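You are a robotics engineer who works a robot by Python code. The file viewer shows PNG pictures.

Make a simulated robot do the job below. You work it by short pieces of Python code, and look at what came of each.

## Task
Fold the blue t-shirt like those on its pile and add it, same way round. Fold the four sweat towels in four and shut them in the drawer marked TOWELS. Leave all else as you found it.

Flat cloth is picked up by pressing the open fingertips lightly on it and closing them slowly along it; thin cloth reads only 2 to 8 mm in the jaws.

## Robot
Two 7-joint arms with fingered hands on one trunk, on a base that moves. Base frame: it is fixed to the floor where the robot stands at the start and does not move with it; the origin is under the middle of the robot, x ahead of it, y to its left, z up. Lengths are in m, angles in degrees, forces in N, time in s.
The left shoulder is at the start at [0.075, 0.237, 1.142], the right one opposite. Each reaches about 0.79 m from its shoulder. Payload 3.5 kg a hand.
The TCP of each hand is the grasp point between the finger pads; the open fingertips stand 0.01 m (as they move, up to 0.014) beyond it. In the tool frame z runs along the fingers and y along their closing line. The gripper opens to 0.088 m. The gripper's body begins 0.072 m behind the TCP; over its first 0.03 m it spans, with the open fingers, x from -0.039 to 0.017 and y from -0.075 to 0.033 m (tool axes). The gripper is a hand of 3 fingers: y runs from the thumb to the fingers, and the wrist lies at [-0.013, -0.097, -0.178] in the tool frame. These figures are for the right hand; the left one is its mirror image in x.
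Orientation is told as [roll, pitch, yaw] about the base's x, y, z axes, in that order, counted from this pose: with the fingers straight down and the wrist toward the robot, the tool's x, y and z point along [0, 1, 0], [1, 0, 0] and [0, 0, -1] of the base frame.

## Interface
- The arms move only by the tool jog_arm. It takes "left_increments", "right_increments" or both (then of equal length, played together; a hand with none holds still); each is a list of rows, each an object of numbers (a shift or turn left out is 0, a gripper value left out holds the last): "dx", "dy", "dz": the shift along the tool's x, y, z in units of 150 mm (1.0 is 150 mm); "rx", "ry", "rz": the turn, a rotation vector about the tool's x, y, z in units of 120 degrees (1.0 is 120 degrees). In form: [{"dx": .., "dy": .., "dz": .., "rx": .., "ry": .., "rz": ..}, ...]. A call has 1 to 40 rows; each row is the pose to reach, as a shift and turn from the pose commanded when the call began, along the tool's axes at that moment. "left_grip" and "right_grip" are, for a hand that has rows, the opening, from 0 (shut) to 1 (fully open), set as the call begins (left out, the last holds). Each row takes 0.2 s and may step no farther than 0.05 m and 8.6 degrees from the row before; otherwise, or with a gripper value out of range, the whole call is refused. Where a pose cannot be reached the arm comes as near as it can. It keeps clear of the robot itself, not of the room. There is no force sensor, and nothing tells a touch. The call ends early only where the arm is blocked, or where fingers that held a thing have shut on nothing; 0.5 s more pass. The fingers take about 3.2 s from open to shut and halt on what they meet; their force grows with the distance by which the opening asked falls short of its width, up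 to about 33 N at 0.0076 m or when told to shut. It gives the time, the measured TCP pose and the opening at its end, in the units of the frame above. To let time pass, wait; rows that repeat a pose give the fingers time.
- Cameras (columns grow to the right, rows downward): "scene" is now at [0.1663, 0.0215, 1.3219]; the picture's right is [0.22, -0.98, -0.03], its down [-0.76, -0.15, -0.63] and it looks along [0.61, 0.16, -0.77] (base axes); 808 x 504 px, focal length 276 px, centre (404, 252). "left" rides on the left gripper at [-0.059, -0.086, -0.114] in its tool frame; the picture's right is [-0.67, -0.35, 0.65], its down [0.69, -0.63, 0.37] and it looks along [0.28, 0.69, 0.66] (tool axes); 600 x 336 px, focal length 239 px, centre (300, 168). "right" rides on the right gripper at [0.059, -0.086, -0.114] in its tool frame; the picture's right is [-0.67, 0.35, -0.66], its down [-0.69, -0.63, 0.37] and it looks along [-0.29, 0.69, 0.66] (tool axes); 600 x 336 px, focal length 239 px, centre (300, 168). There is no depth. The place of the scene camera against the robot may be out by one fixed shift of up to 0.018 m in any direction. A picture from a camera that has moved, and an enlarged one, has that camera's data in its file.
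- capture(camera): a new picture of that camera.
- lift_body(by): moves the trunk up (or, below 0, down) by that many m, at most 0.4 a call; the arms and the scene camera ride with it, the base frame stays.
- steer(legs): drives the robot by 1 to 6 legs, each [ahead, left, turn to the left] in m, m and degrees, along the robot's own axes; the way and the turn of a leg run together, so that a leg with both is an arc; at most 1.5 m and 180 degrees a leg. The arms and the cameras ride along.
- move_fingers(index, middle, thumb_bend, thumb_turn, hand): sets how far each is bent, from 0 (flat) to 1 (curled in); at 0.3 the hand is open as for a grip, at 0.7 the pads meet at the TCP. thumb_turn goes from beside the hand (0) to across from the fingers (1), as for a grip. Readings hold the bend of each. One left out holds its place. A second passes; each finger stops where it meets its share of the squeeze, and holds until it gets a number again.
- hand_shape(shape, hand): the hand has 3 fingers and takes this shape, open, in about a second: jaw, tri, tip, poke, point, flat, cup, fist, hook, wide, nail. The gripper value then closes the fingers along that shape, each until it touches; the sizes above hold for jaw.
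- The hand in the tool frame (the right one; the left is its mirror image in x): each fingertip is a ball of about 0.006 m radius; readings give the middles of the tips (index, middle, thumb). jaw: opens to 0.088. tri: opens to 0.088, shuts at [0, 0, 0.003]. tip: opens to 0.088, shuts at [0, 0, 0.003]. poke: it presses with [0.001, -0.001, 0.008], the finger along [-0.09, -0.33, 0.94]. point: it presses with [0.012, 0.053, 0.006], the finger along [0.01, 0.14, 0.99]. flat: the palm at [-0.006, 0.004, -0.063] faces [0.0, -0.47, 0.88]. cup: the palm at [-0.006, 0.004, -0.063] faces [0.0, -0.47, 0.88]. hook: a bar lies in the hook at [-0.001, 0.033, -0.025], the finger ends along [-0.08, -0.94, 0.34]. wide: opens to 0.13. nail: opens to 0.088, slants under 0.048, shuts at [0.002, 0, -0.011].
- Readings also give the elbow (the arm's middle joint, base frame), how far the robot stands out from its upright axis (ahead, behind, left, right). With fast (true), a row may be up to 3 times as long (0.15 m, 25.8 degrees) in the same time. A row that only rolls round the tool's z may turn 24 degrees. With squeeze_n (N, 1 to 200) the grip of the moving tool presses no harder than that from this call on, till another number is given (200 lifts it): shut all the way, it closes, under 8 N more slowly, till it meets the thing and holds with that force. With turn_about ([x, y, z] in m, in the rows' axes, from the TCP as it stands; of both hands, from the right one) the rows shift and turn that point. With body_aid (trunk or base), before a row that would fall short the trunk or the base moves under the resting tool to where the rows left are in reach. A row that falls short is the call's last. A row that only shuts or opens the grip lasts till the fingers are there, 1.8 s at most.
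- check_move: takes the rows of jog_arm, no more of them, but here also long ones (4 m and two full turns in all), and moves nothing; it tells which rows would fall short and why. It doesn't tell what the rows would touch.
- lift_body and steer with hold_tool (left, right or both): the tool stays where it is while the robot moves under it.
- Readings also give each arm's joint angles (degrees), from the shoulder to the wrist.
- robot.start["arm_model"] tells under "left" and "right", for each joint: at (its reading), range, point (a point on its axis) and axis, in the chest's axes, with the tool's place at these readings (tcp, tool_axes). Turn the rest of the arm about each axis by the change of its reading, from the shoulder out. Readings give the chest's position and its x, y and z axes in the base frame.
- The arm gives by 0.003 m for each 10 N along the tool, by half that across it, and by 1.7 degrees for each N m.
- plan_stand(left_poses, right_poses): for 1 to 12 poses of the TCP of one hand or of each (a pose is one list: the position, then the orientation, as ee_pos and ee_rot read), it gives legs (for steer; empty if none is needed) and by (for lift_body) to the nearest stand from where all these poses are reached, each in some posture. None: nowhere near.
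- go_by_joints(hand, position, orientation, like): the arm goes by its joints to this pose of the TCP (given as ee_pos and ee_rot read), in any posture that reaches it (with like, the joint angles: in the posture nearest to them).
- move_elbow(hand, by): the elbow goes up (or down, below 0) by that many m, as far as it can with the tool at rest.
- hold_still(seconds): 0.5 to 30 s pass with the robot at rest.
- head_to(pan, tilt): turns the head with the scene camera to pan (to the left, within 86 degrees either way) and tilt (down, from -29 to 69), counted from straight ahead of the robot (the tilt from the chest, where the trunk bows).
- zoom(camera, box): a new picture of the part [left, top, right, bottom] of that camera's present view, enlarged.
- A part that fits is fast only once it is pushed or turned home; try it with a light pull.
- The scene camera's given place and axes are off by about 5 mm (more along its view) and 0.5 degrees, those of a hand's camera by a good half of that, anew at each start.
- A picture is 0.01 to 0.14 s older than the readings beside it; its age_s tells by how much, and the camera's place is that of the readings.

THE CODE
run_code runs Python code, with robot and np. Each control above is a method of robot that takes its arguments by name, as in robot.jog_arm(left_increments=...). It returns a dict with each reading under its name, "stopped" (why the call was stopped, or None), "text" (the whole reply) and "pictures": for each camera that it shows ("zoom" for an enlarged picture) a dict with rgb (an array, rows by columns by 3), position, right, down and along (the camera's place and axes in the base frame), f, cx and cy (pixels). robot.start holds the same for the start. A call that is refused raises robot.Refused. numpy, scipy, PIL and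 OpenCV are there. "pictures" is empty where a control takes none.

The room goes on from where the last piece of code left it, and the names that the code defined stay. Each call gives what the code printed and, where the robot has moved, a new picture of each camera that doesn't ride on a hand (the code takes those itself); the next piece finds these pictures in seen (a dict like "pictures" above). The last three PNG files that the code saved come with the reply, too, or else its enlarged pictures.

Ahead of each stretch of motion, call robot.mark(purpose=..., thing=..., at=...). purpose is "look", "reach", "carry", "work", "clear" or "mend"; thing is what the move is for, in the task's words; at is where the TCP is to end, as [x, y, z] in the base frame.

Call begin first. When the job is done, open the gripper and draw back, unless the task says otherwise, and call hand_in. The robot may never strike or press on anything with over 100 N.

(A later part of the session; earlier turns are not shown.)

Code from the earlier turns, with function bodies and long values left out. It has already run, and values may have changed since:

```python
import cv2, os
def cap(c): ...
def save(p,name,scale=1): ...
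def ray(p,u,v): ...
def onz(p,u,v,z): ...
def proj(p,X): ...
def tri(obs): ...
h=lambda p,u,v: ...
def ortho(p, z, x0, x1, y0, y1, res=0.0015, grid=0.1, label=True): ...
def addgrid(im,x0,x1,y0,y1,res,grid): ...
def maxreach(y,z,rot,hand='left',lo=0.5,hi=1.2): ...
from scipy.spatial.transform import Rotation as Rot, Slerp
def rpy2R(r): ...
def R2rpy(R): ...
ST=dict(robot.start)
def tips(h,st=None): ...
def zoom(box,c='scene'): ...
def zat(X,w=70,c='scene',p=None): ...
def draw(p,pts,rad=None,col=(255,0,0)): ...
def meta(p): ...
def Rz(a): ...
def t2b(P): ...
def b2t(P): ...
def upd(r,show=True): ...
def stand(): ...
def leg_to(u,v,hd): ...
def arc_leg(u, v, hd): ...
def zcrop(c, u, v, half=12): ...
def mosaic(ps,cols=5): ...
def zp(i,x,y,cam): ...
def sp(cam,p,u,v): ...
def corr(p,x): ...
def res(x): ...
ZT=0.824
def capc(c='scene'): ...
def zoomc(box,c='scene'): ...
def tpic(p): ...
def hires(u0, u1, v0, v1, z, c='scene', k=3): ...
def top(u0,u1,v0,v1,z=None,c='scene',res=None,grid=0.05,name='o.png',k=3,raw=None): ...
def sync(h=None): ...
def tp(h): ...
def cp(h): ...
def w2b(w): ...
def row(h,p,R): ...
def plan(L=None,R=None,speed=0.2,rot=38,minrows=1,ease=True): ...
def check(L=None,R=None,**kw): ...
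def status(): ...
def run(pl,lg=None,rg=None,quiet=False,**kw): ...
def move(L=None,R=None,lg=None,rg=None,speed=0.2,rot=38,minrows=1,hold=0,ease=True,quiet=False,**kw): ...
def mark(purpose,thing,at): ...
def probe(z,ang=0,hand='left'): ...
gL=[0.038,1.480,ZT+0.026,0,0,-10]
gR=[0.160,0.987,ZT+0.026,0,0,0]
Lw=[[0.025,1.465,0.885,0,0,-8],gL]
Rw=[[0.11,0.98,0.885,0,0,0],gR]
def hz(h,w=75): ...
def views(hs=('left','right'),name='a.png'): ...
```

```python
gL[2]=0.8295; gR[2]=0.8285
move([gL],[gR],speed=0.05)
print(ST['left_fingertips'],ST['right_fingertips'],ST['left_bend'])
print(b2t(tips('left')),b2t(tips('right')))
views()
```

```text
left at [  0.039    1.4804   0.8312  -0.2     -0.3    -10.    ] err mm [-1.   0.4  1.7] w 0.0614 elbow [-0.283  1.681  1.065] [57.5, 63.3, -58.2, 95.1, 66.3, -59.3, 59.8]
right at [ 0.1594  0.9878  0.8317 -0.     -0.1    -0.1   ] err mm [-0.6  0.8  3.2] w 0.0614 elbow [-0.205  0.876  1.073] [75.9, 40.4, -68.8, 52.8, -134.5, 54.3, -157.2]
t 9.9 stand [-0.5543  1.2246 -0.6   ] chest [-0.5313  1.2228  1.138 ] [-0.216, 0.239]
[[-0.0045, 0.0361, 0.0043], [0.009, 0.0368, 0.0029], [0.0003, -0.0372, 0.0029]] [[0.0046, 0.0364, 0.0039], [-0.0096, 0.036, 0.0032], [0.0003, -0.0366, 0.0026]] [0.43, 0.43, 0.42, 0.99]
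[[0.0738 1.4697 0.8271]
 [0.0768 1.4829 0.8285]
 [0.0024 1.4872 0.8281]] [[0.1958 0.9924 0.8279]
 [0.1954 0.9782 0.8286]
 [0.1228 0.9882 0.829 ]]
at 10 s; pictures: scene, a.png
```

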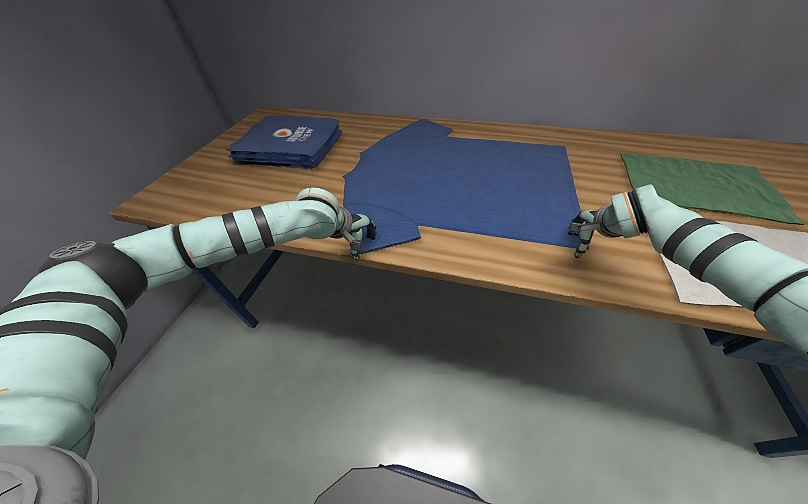

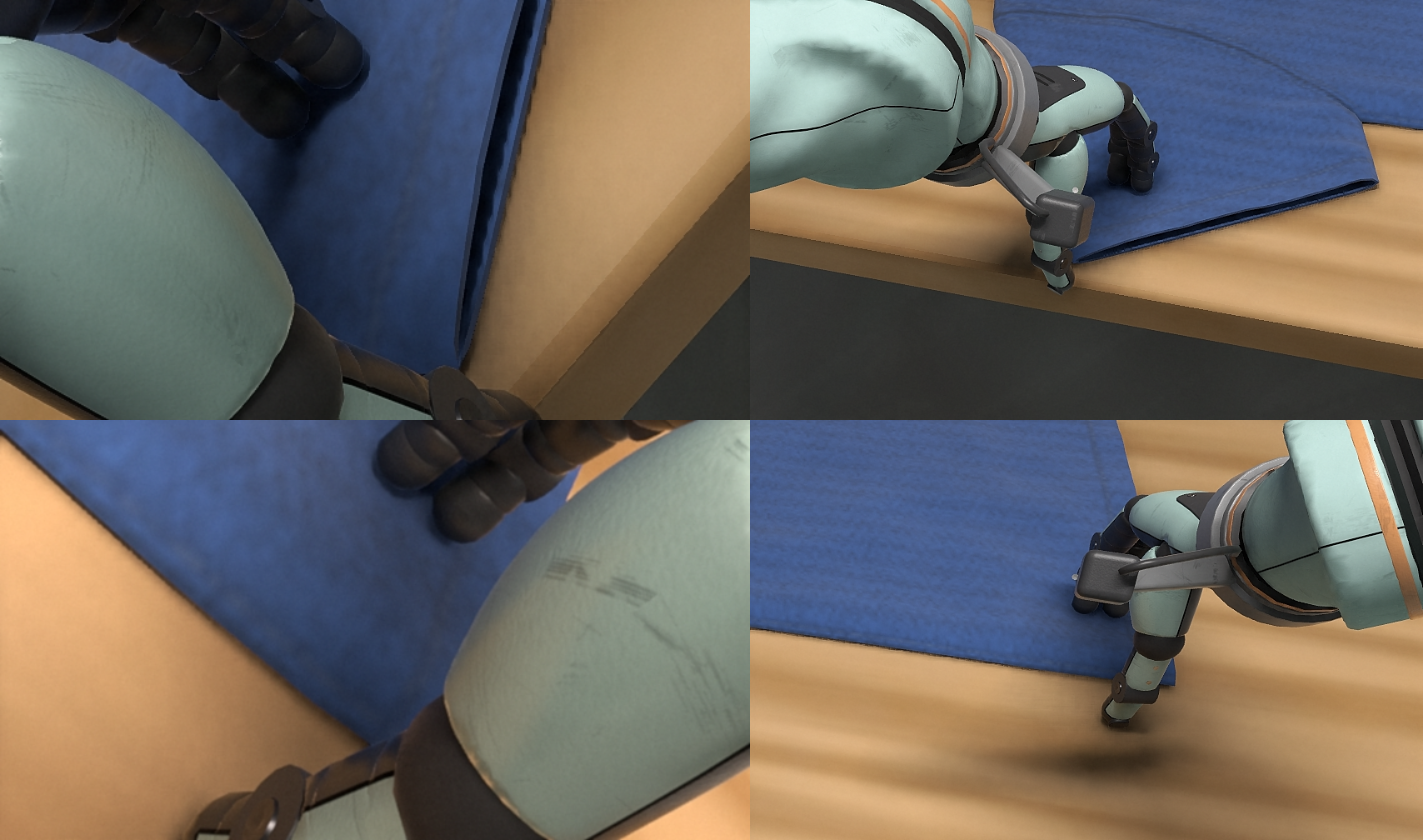

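```python
ZT=0.822
mark('work','blue t-shirt',gL)
gR[2]=0.829
move([gL],[gR],lg=0,rg=0,minrows=12)
print(ST['left_fingertips'],ST['right_fingertips'],ST['left_bend'])
views()
```

```text
left at [  0.0392   1.4802   0.8309  -0.2     -0.3    -10.    ] err mm [-0.8  0.2  1.4] w 0.0 elbow [-0.283  1.681  1.065] [57.6, 63.2, -58.2, 95.0, 66.3, -59.3, 59.8]
right at [ 0.1593  0.9885  0.8322  0.1     0.     -0.1   ] err mm [-0.7  1.5  3.2] w 0.0 elbow [-0.205  0.876  1.073] [76.0, 40.3, -68.8, 52.7, -134.3, 54.4, -157.4]
t 15.2 stand [-0.5543  1.2246 -0.6   ] chest [-0.5314  1.2231  1.1379] [-0.216, 0.239]
[[-0.0062, 0.0015, 0.0033], [0.0087, -0.0005, 0.0035], [0.0011, -0.0083, 0.0032]] [[0.005, -0.0009, 0.0021], [-0.01, 0.0021, 0.0038], [-0.0027, -0.0082, 0.0022]] [0.71, 0.72, 0.7, 1.0]
at 15 s; pictures: scene, a.png
```

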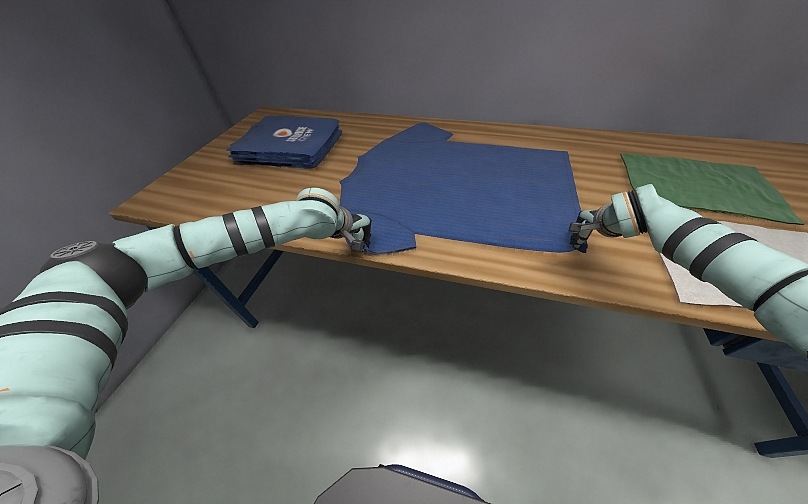

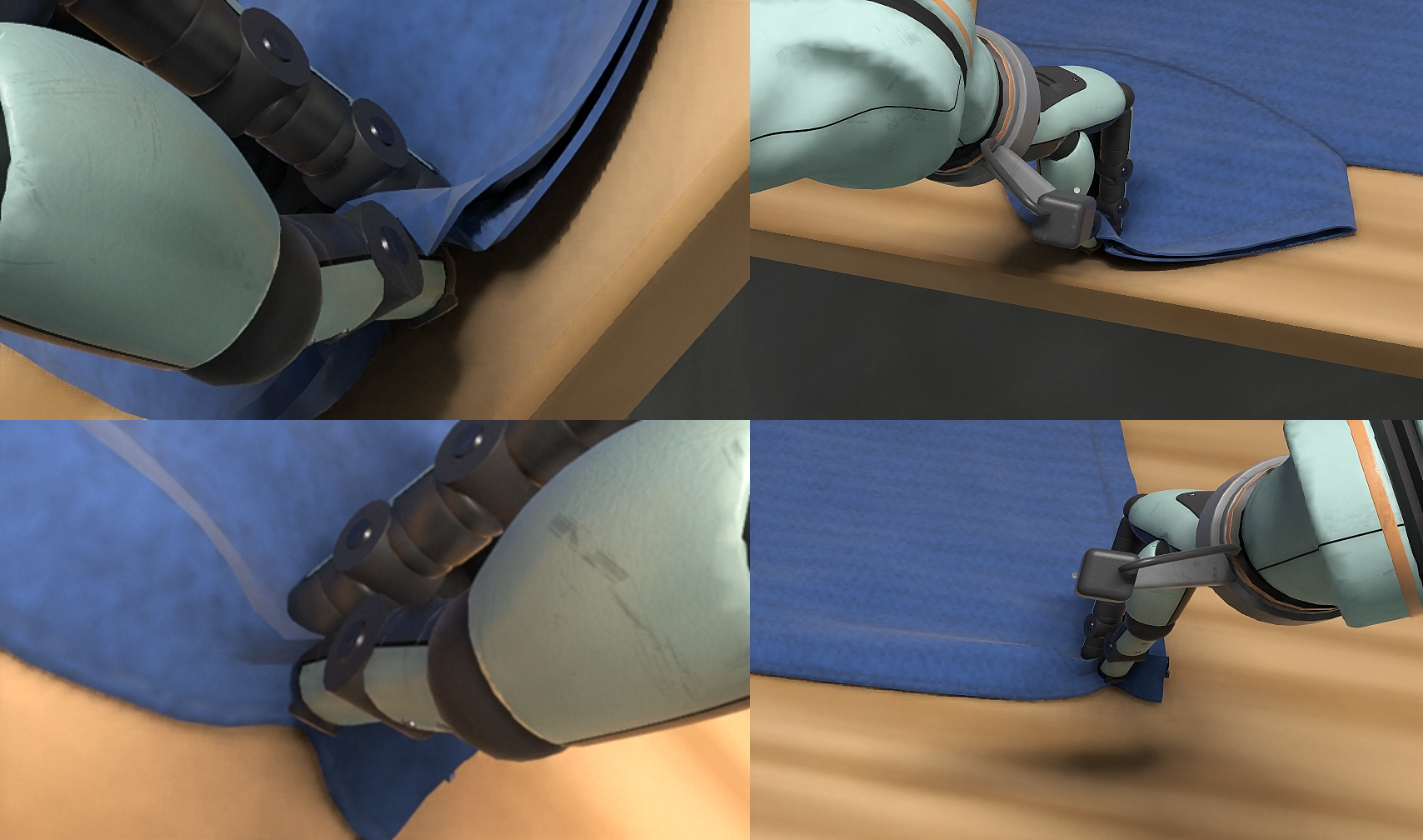

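```python
status()
mark('work','blue t-shirt',[0.0,1.48,0.86])
move([[0.035,1.48,0.845,0,0,-8],[0.005,1.48,0.862,0,0,-5]],[[0.155,0.987,0.843,0,0,0],[0.125,0.987,0.856,0,0,0]],speed=0.1)
views()
Q=top(-0.1,0.85,0.85,1.75,name='b.png',res=0.001)
```

```text
left at [  0.0392   1.4802   0.8309  -0.2     -0.3    -10.    ] err mm [-0.8  0.2  1.4] w 0.0 elbow [-0.283  1.681  1.065] [57.6, 63.2, -58.2, 95.0, 66.3, -59.3, 59.8]
right at [ 0.1593  0.9885  0.8322  0.1     0.     -0.1   ] err mm [-0.7  1.5  3.2] w 0.0 elbow [-0.205  0.876  1.073] [76.0, 40.3, -68.8, 52.7, -134.3, 54.4, -157.4]
t 15.2 stand [-0.5543  1.2246 -0.6   ] chest [-0.5314  1.2231  1.1379] [-0.216, 0.239]
left at [ 0.0042  1.4797  0.863  -0.1     0.2    -5.1   ] err mm [-0.8 -0.3  1. ] w 0.0 elbow [-0.299  1.699  1.085] [57.3, 69.2, -56.6, 107.4, 67.0, -68.7, 74.0]
right at [ 0.1238  0.9878  0.8575  0.      0.     -0.1   ] err mm [-1.2  0.8  1.5] w 0.0 elbow [-0.221  0.832  1.092] [75.8, 50.0, -70.5, 71.4, -139.7, 60.4, -148.4]
t 16.5 stand [-0.5543  1.2246 -0.6   ] chest [-0.5304  1.2227  1.1379] [-0.216, 0.239]
at 17 s; pictures: scene, a.png, b.png
```

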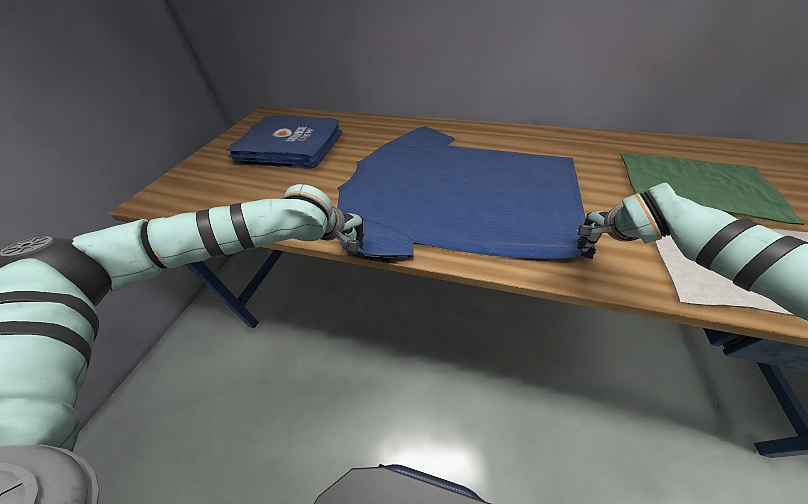

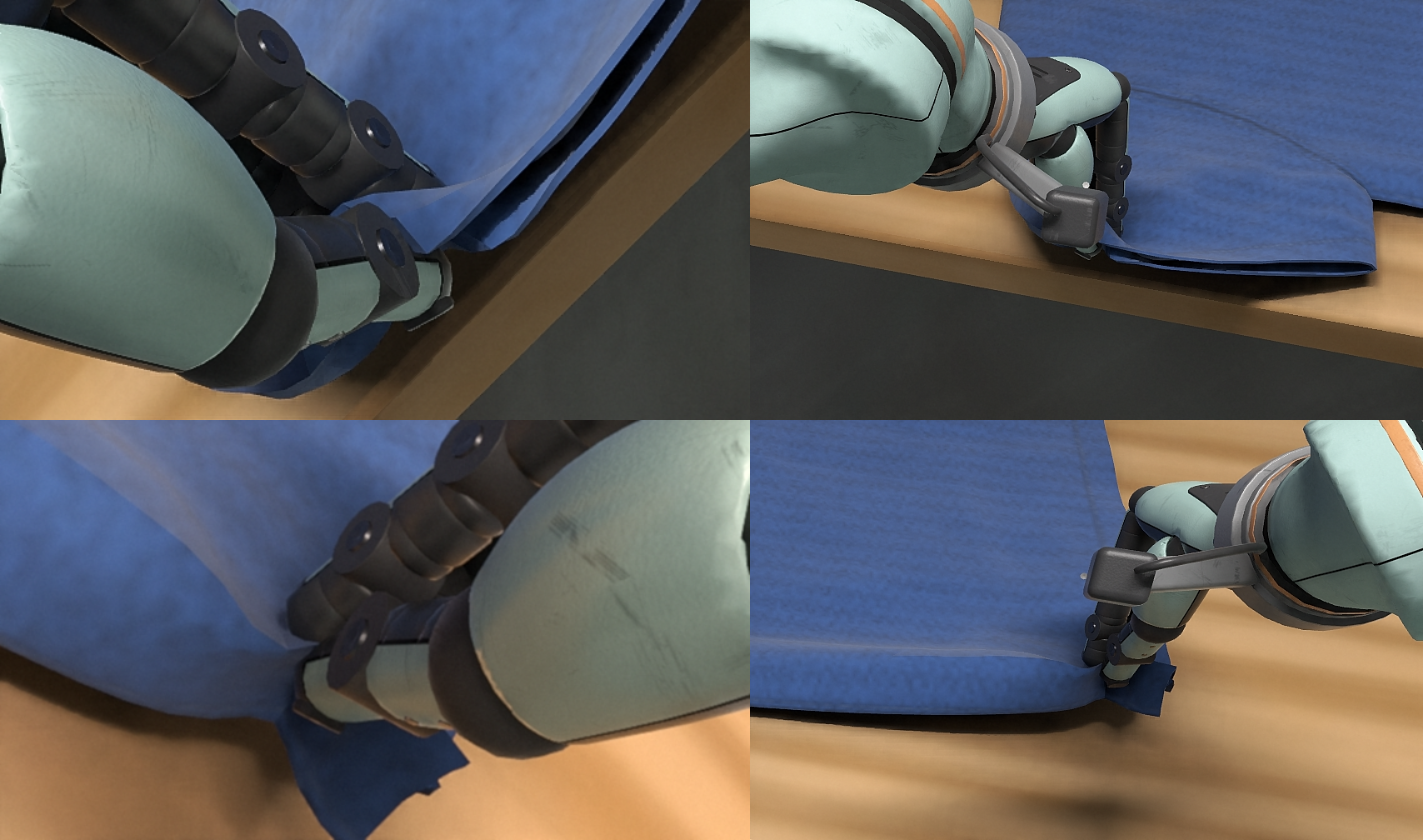

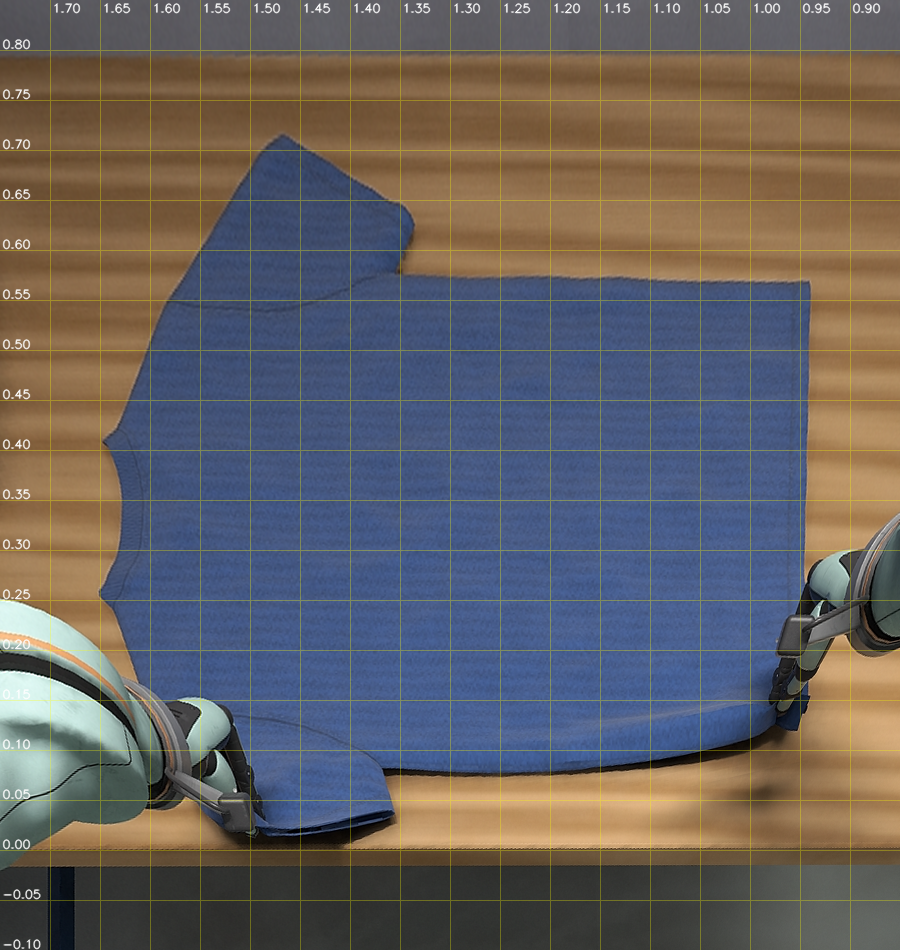

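```python
f=0.052
Lw=[[-0.07,1.48,ZT+0.045,0,0,0],[-0.125,1.48,ZT+0.06,0,0,0],[f-0.125,1.48,ZT+0.13,0,0,0],[f-0.06,1.48,ZT+0.165,0,4,0],[f,1.48,ZT+0.175,0,8,0]]
Rw=[[0.052,0.987,ZT+0.034,0,0,0],[-0.002,0.987,ZT+0.036,0,0,0],[f-0.038,0.987,ZT+0.050,0,0,0],[f-0.02,0.987,ZT+0.058,0,4,0],[f,0.987,ZT+0.060,0,8,0]]
if check(Lw,Rw,speed=0.14):
    mark('work','blue t-shirt',Lw[-1])
    move(Lw,Rw,speed=0.14)
    Q=top(-0.1,0.75,0.85,1.75,name='b.png',res=0.001,raw='a.png')
```

```text
14 rows: every row is in reach
left at [ 0.0503  1.4798  0.9983 -0.      8.3    -0.    ] err mm [-1.7 -0.2  1.3] w 0.0 elbow [-0.251  1.663  1.143] [77.1, 65.0, -52.6, 91.4, 97.3, -93.9, 71.4]
right at [ 0.0504  0.987   0.8836 -0.1     7.9    -0.    ] err mm [-1.6  0.   1.6] w 0.0 elbow [-0.245  0.794  1.121] [77.0, 60.0, -71.3, 89.7, -137.3, 72.9, -147.3]
t 20.1 stand [-0.5543  1.2246 -0.6   ] chest [-0.531   1.2224  1.1384] [-0.216, 0.239]
at 20 s; pictures: scene, b.png, a.png
```

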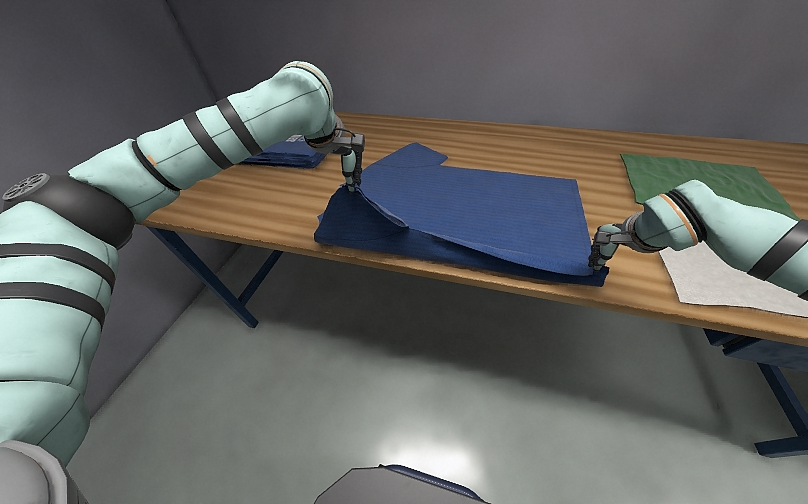

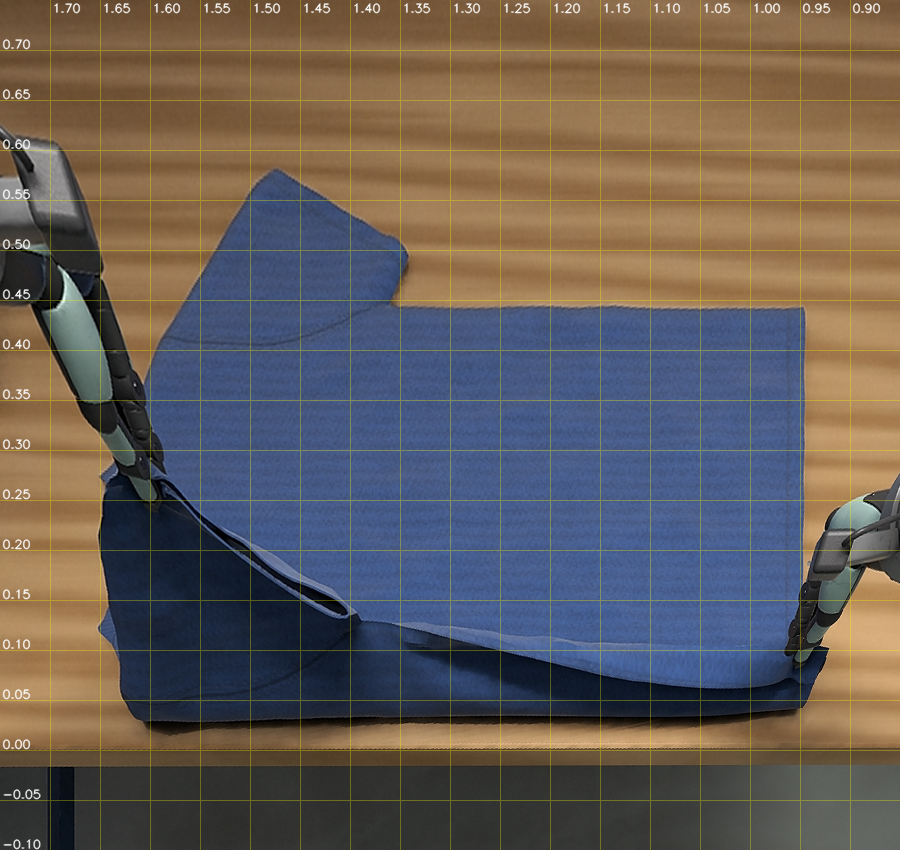

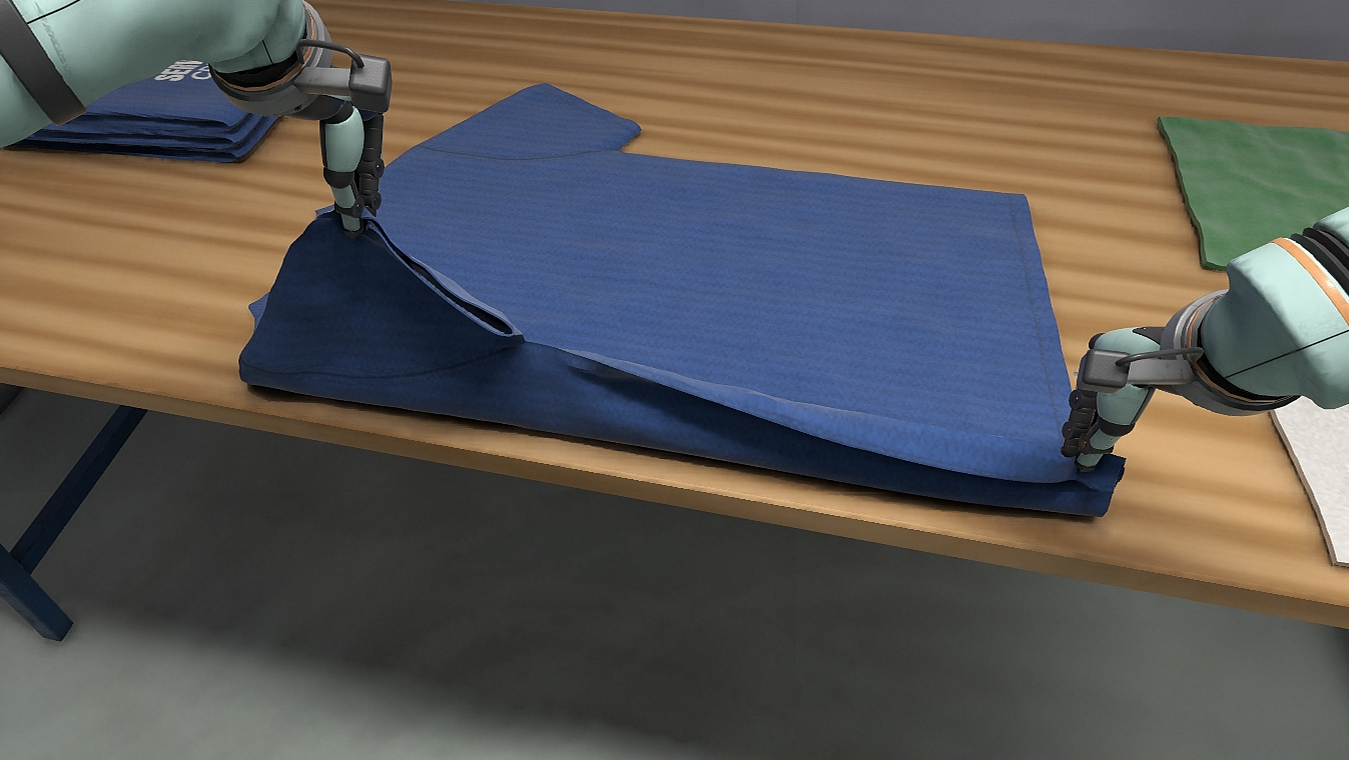

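```python
def go(u,v,hd,**kw):
    r=upd(robot.steer(legs=[arc_leg(u,v,hd)],**kw)); sync(); status(); return r
mark('work','blue t-shirt',tp('left'))
r=go(-0.30,1.225,0,hold_tool='both')
Lw=[[f+0.07,1.48,ZT+0.15,0,20,0],[f+0.135,1.48,ZT+0.10,0,32,0],[f+0.172,1.48,ZT+0.04,0,40,0]]
Rw=[[f+0.022,0.985,ZT+0.055,0,20,0],[f+0.042,0.985,ZT+0.045,0,32,0],[f+0.054,0.985,ZT+0.03,0,40,0]]
check(Lw,Rw,speed=0.12)
```

```text
left at [ 0.0484  1.4802  0.9988 -0.      8.      0.1   ] err mm [0. 0. 0.] w 0.0 elbow [-0.174  1.739  1.197] [68.7, 93.4, -49.4, 139.3, 101.6, -90.2, 95.2]
right at [ 0.0491  0.9874  0.8845 -0.2     8.1     0.    ] err mm [0. 0. 0.] w 0.0 elbow [-0.133  0.72   1.152] [67.8, 82.7, -72.7, 138.4, -154.4, 82.1, -121.8]
t 24.9 stand [-0.3565  1.223  -0.2   ] chest [-0.335   1.2225  1.1384] [-0.216, 0.239]
11 rows: every row is in reach
at 25 s; pictures: scene
```

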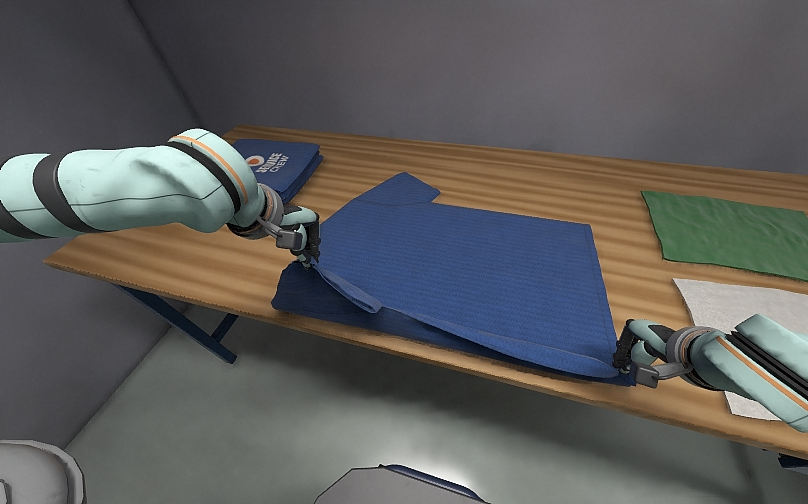

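```python
print(r['text'][:300])
mark('work','blue t-shirt',Lw[-1])
move(Lw,Rw,speed=0.12)
Q=top(-0.1,0.65,0.85,1.75,name='b.png',res=0.001,raw='a.png')
views(name='c.png')
```

```text
time_s: 24.9
left_ee_pos: [0.6472, 0.9732, 0.9988]
left_ee_rot: [0.0, 8.0, 6.3]
left_grip_width: 0.0
left_shape: jaw
left_bend: [0.71, 0.72, 0.7, 1.0]
left_fingertips: [[-0.0062, 0.0015, 0.0033], [0.0096, -0.0014, 0.0033], [0.0011, -0.0083, 0.0032]]
left_joint angles: [68.7, 93.4, -49.4, 139.3, 101.
left at [ 0.2244  1.4801  0.8619 -0.     40.     -0.3   ] err mm [ 0.4  0.1 -0.1] w 0.0 elbow [-0.008  1.589  1.091] [76.6, 45.7, -62.4, 56.7, 115.5, -106.8, 59.0]
right at [ 0.1063  0.9847  0.8521 -0.     39.9     0.1   ] err mm [ 0.3 -0.3  0.1] w 0.0 elbow [-0.057  0.779  1.129] [76.9, 64.7, -77.6, 98.1, -119.0, 91.8, -157.8]
t 27.7 stand [-0.3566  1.2232 -0.2   ] chest [-0.3328  1.2223  1.1384] [-0.216, 0.239]
at 28 s; pictures: scene, b.png, a.png, c.png
```

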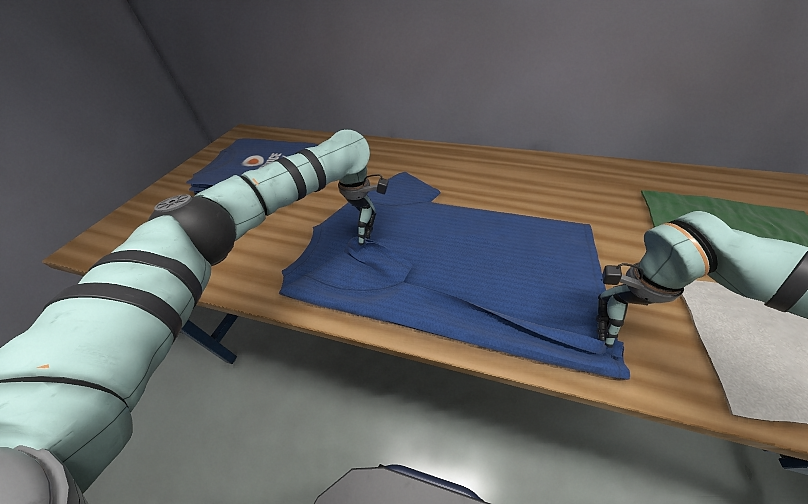

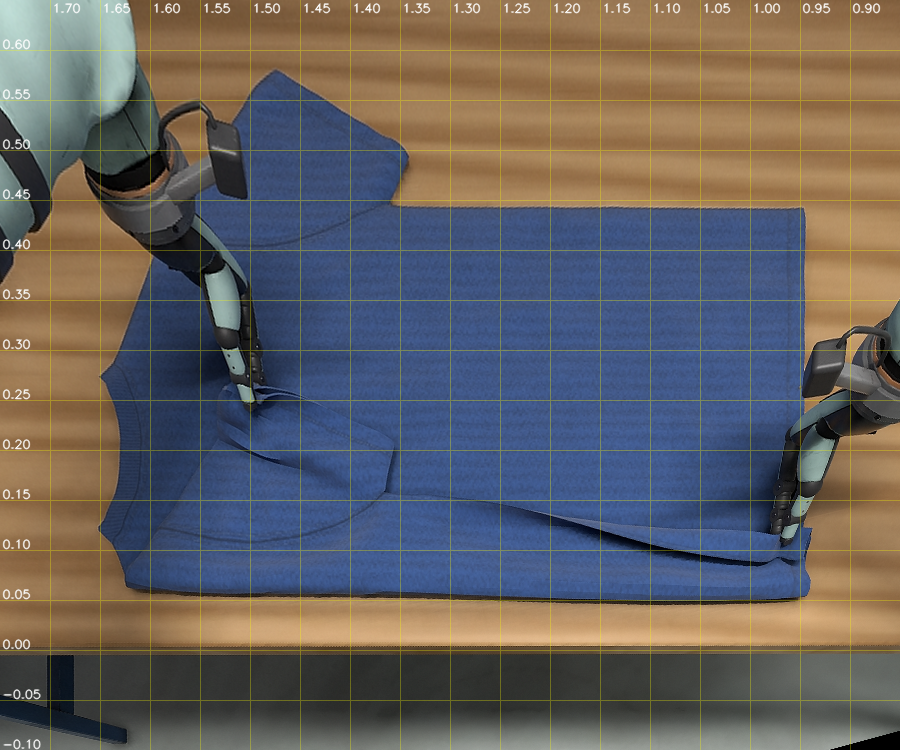

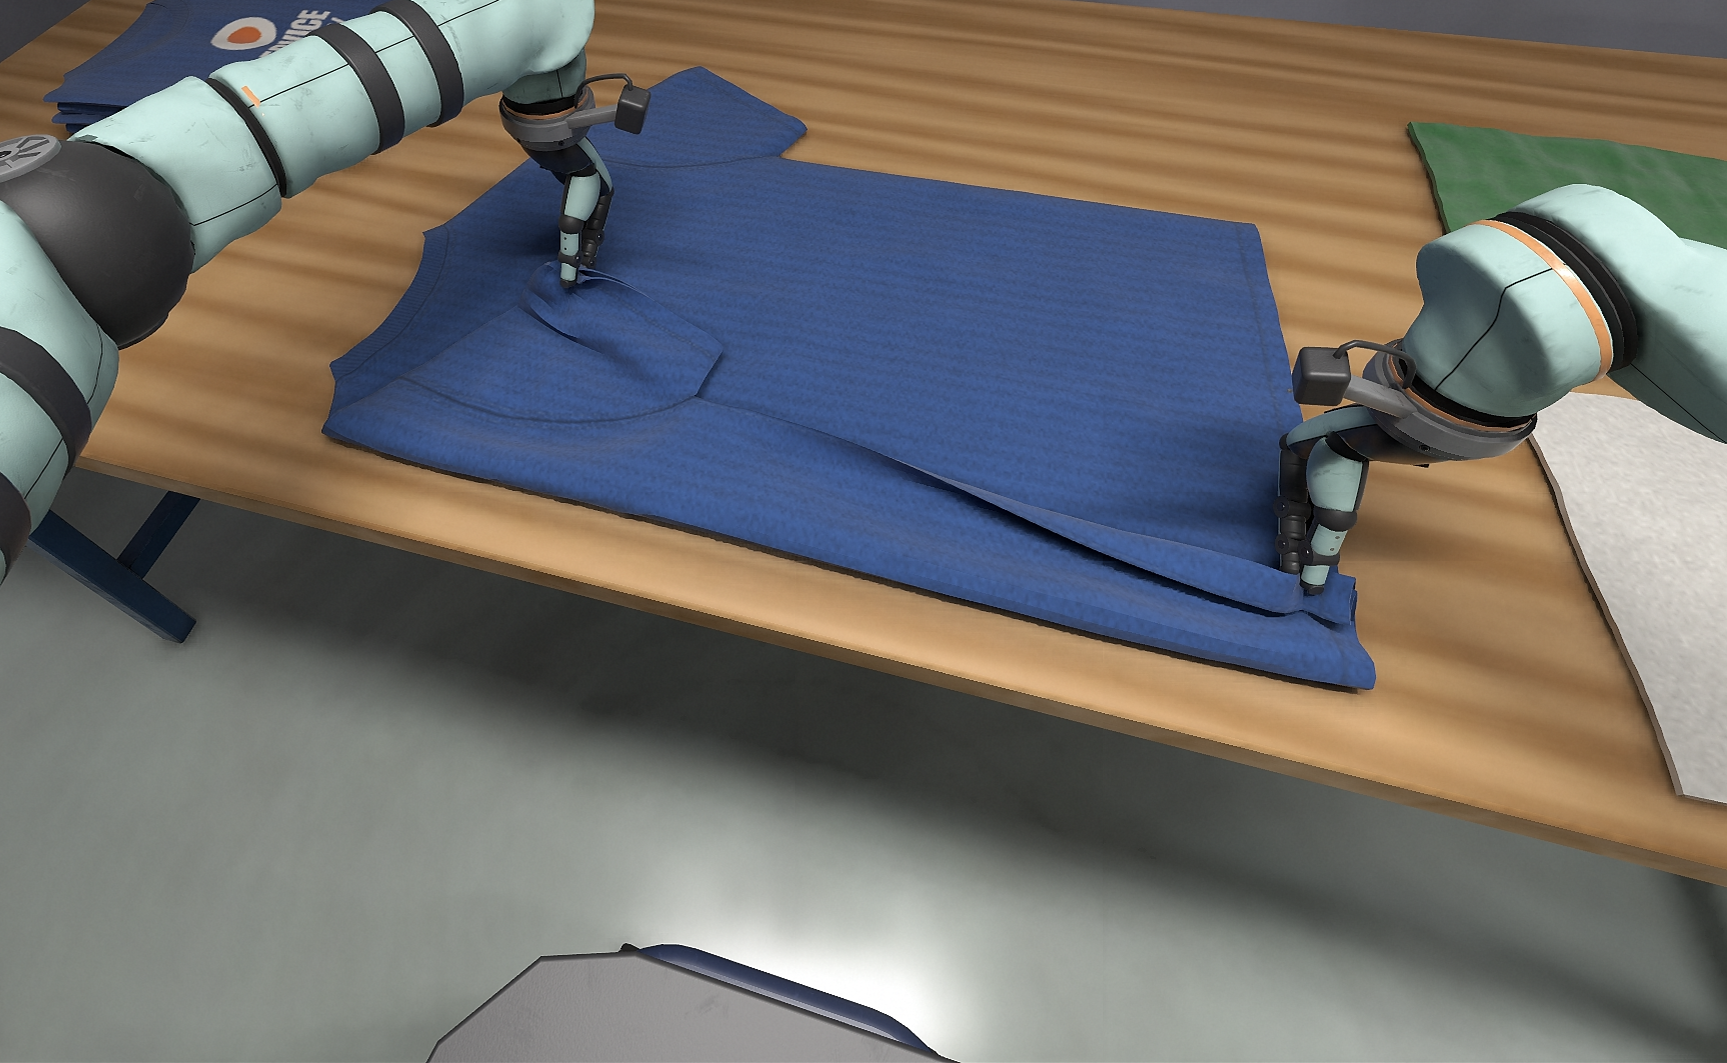

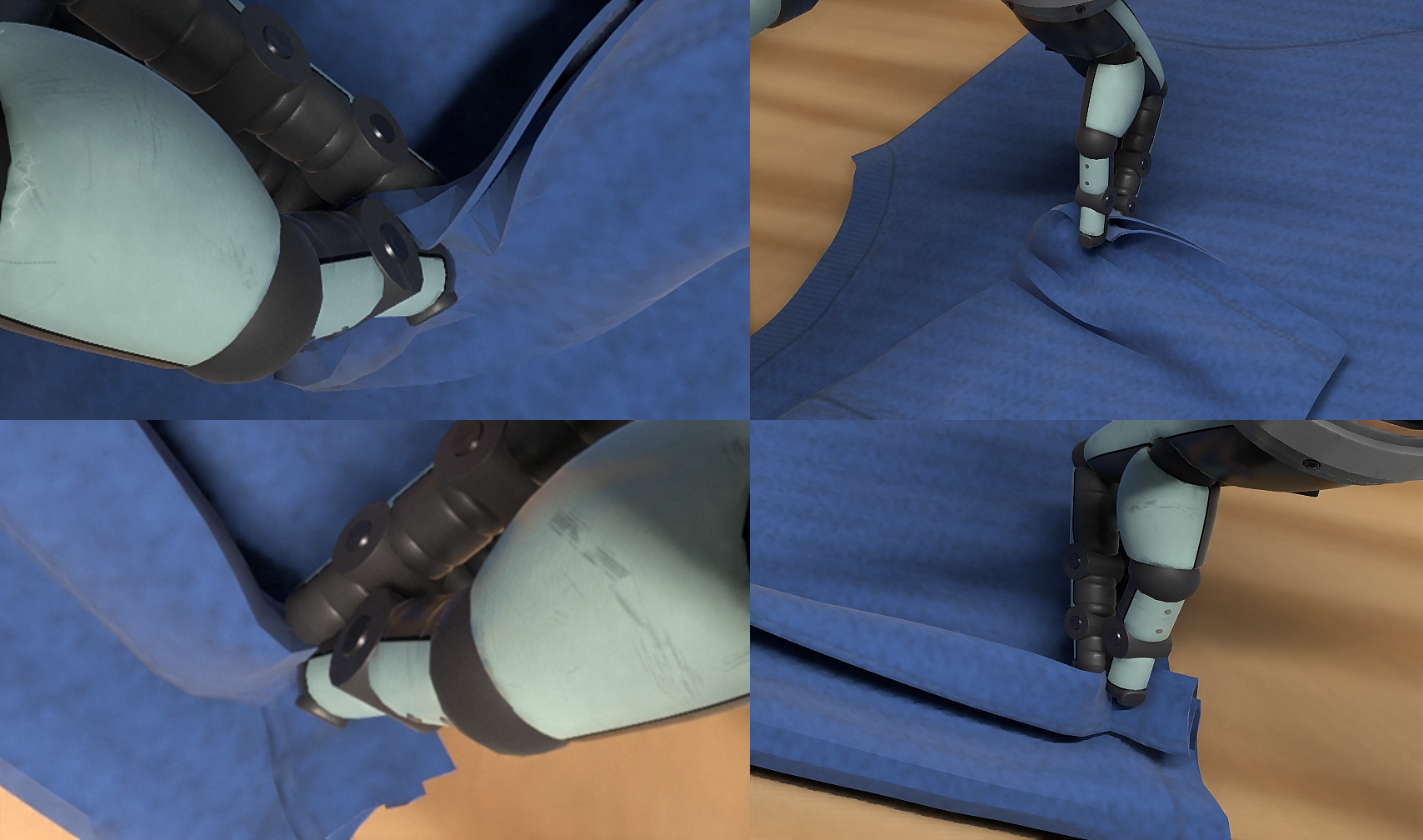

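```python
move([[0.246,1.48,ZT+0.036,0,42,0]],[[0.120,0.985,ZT+0.028,0,42,0]],speed=0.06,quiet=True)
mark('clear','blue t-shirt',[0.30,1.48,ZT+0.08])
move([[0.262,1.48,ZT+0.046,0,38,0],[0.30,1.48,ZT+0.08,0,25,0]],[[0.140,0.985,ZT+0.040,0,38,0],[0.19,0.985,ZT+0.075,0,25,0]],lg=0.6,rg=0.6,speed=0.05)
Q=top(-0.1,0.65,0.85,1.75,name='b.png',res=0.001,raw='a.png')
```

```text
left at [ 0.3003  1.4802  0.9023  0.1    25.2    -0.1   ] err mm [0.3 0.2 0.3] w 0.0521 elbow [0.005 1.564 1.112] [82.3, 42.1, -60.2, 46.8, 104.0, -94.5, 48.7]
right at [ 0.191   0.9846  0.8963 -0.1    25.2    -0.    ] err mm [ 1.  -0.4 -0.7] w 0.0536 elbow [-0.045  0.792  1.147] [82.1, 63.0, -75.3, 91.0, -123.4, 86.3, -157.8]
t 32.4 stand [-0.3566  1.2232 -0.2   ] chest [-0.3323  1.2221  1.1383] [-0.216, 0.239]
at 32 s; pictures: scene, b.png, a.png
```

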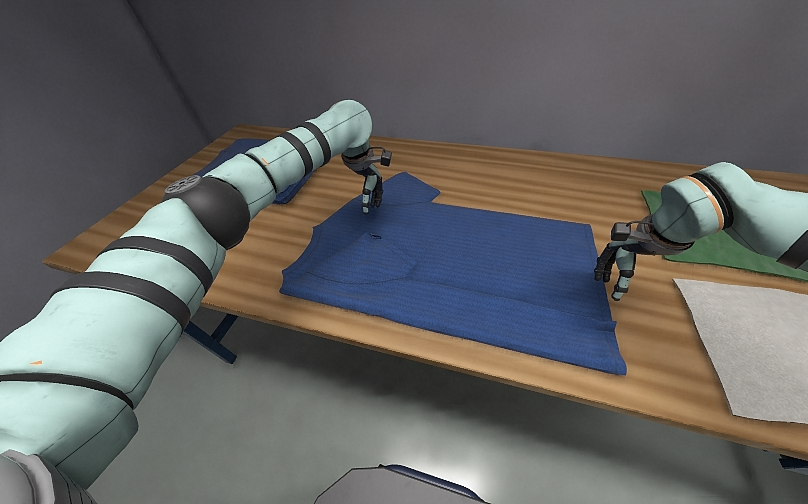

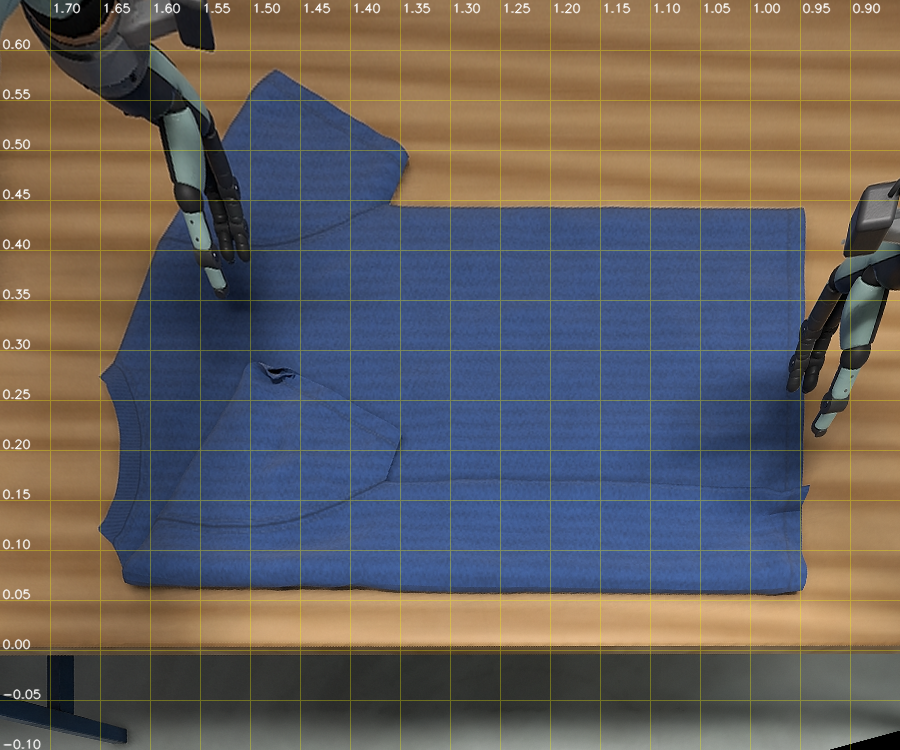

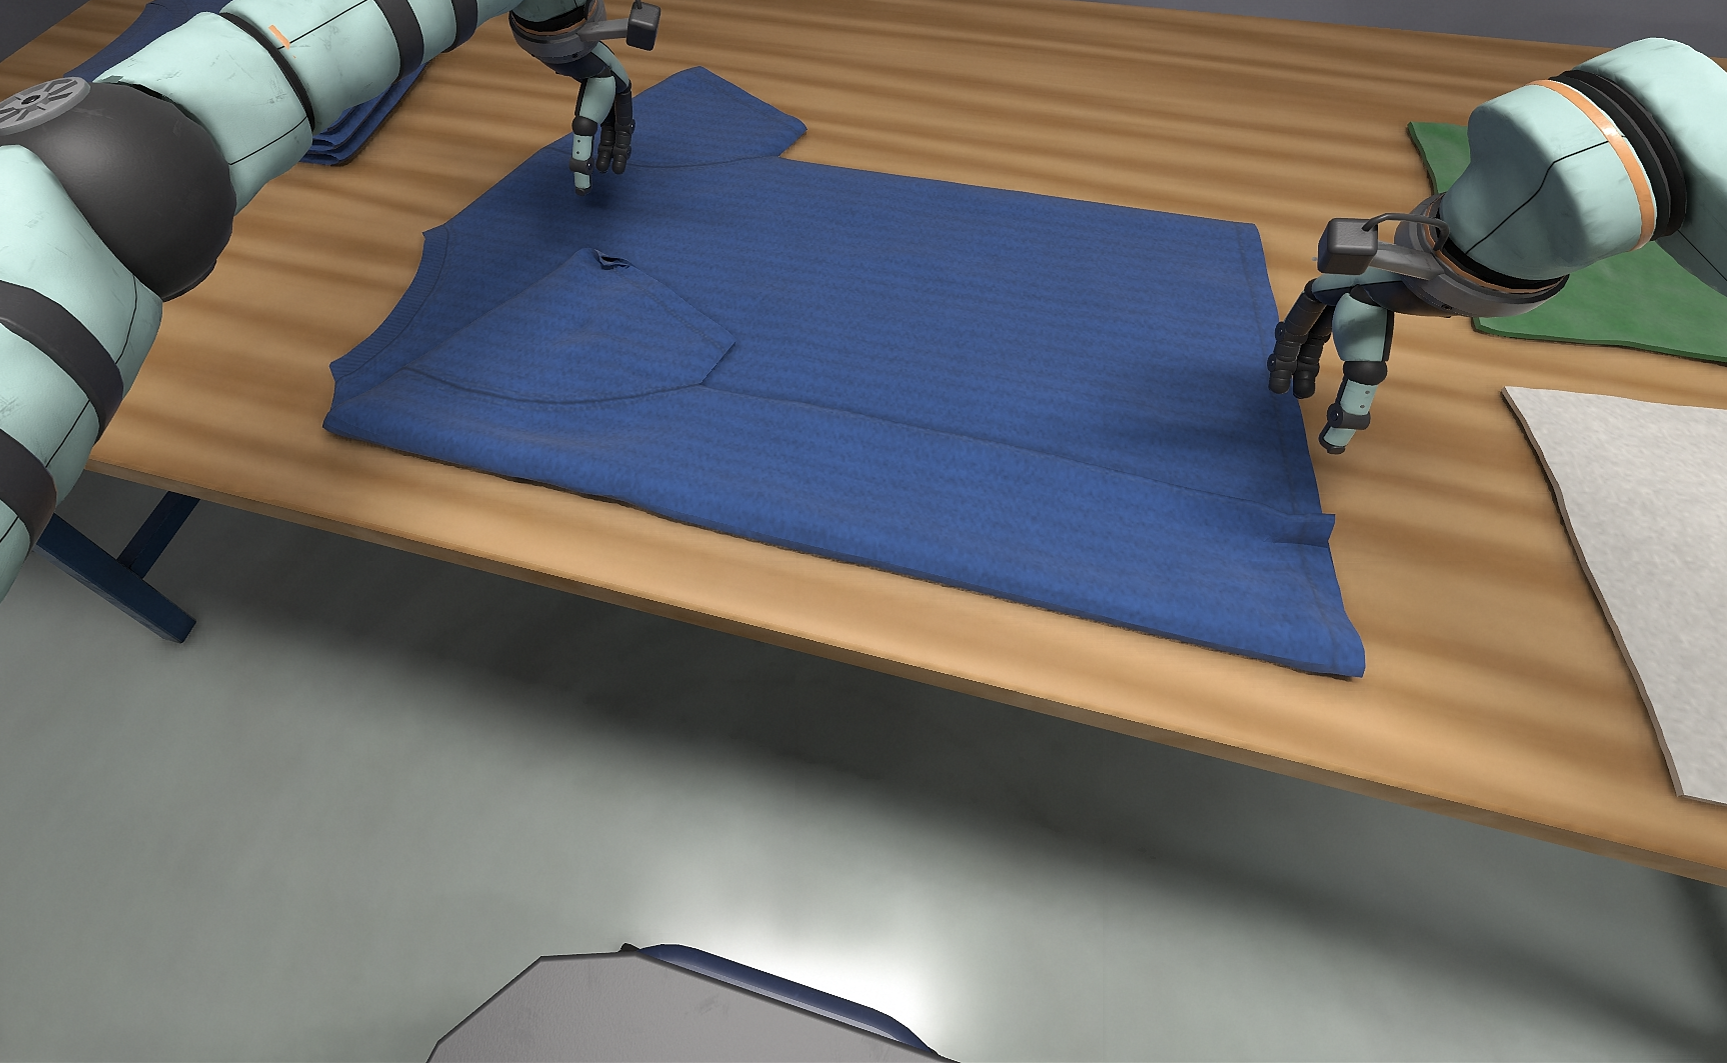

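```python
mark('reach','blue t-shirt',[0.564,1.473,ZT+0.01])
r=go(-0.168,1.228,0)
gL=[0.562,1.473,ZT+0.028,0,0,10]; gR=[0.437,0.983,ZT+0.028,0,0,0]
if check([gL],[gR]):
    move([gL],[gR],lg=0.68,rg=0.68)
    Q=top(-0.05,0.7,0.85,1.75,name='b.png',res=0.001)
    rows=[]
    for h in ('left','right'):
        p=tpic(capc(h)); c=tp(h); rows.append(ortho(p,ZT+0.003,c[0]-0.12,c[0]+0.12,c[1]-0.14,c[1]+0.14,0.0004,0.05))
    save(np.hstack([cv2.resize(a,(700,600)) for a in rows]),'c.png')
```

```text
left at [ 0.4885  1.4888  0.9022  0.2    25.3     0.1   ] err mm [0. 0. 0.] w 0.0521 elbow [0.193 1.572 1.112] [82.3, 42.2, -60.2, 46.9, 104.0, -94.6, 48.8]
right at [ 0.3811  0.9929  0.8964 -0.1    25.      0.2   ] err mm [0. 0. 0.] w 0.0536 elbow [0.146 0.798 1.147] [82.0, 63.2, -75.2, 91.4, -123.6, 86.2, -157.5]
t 34.6 stand [-0.163   1.2273  0.4   ] chest [-0.1427  1.2282  1.1383] [-0.216, 0.239]
5 rows: every row is in reach
left at [ 0.561   1.4727  0.8501 -0.1    -0.1    10.    ] err mm [-1.  -0.3  0.1] w 0.0589 elbow [0.191 1.561 1.078] [77.3, 38.3, -65.3, 48.8, 70.8, -61.4, 61.8]
right at [ 0.4364  0.9834  0.8505  0.3    -0.2     0.3   ] err mm [-0.6  0.4  0.5] w 0.0595 elbow [0.128 0.783 1.103] [70.3, 63.3, -72.1, 95.6, -148.5, 63.1, -134.5]
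t 36.1 stand [-0.1631  1.2273  0.4   ] chest [-0.1434  1.2281  1.1384] [-0.216, 0.239]
at 36 s; pictures: scene, b.png, c.png
```

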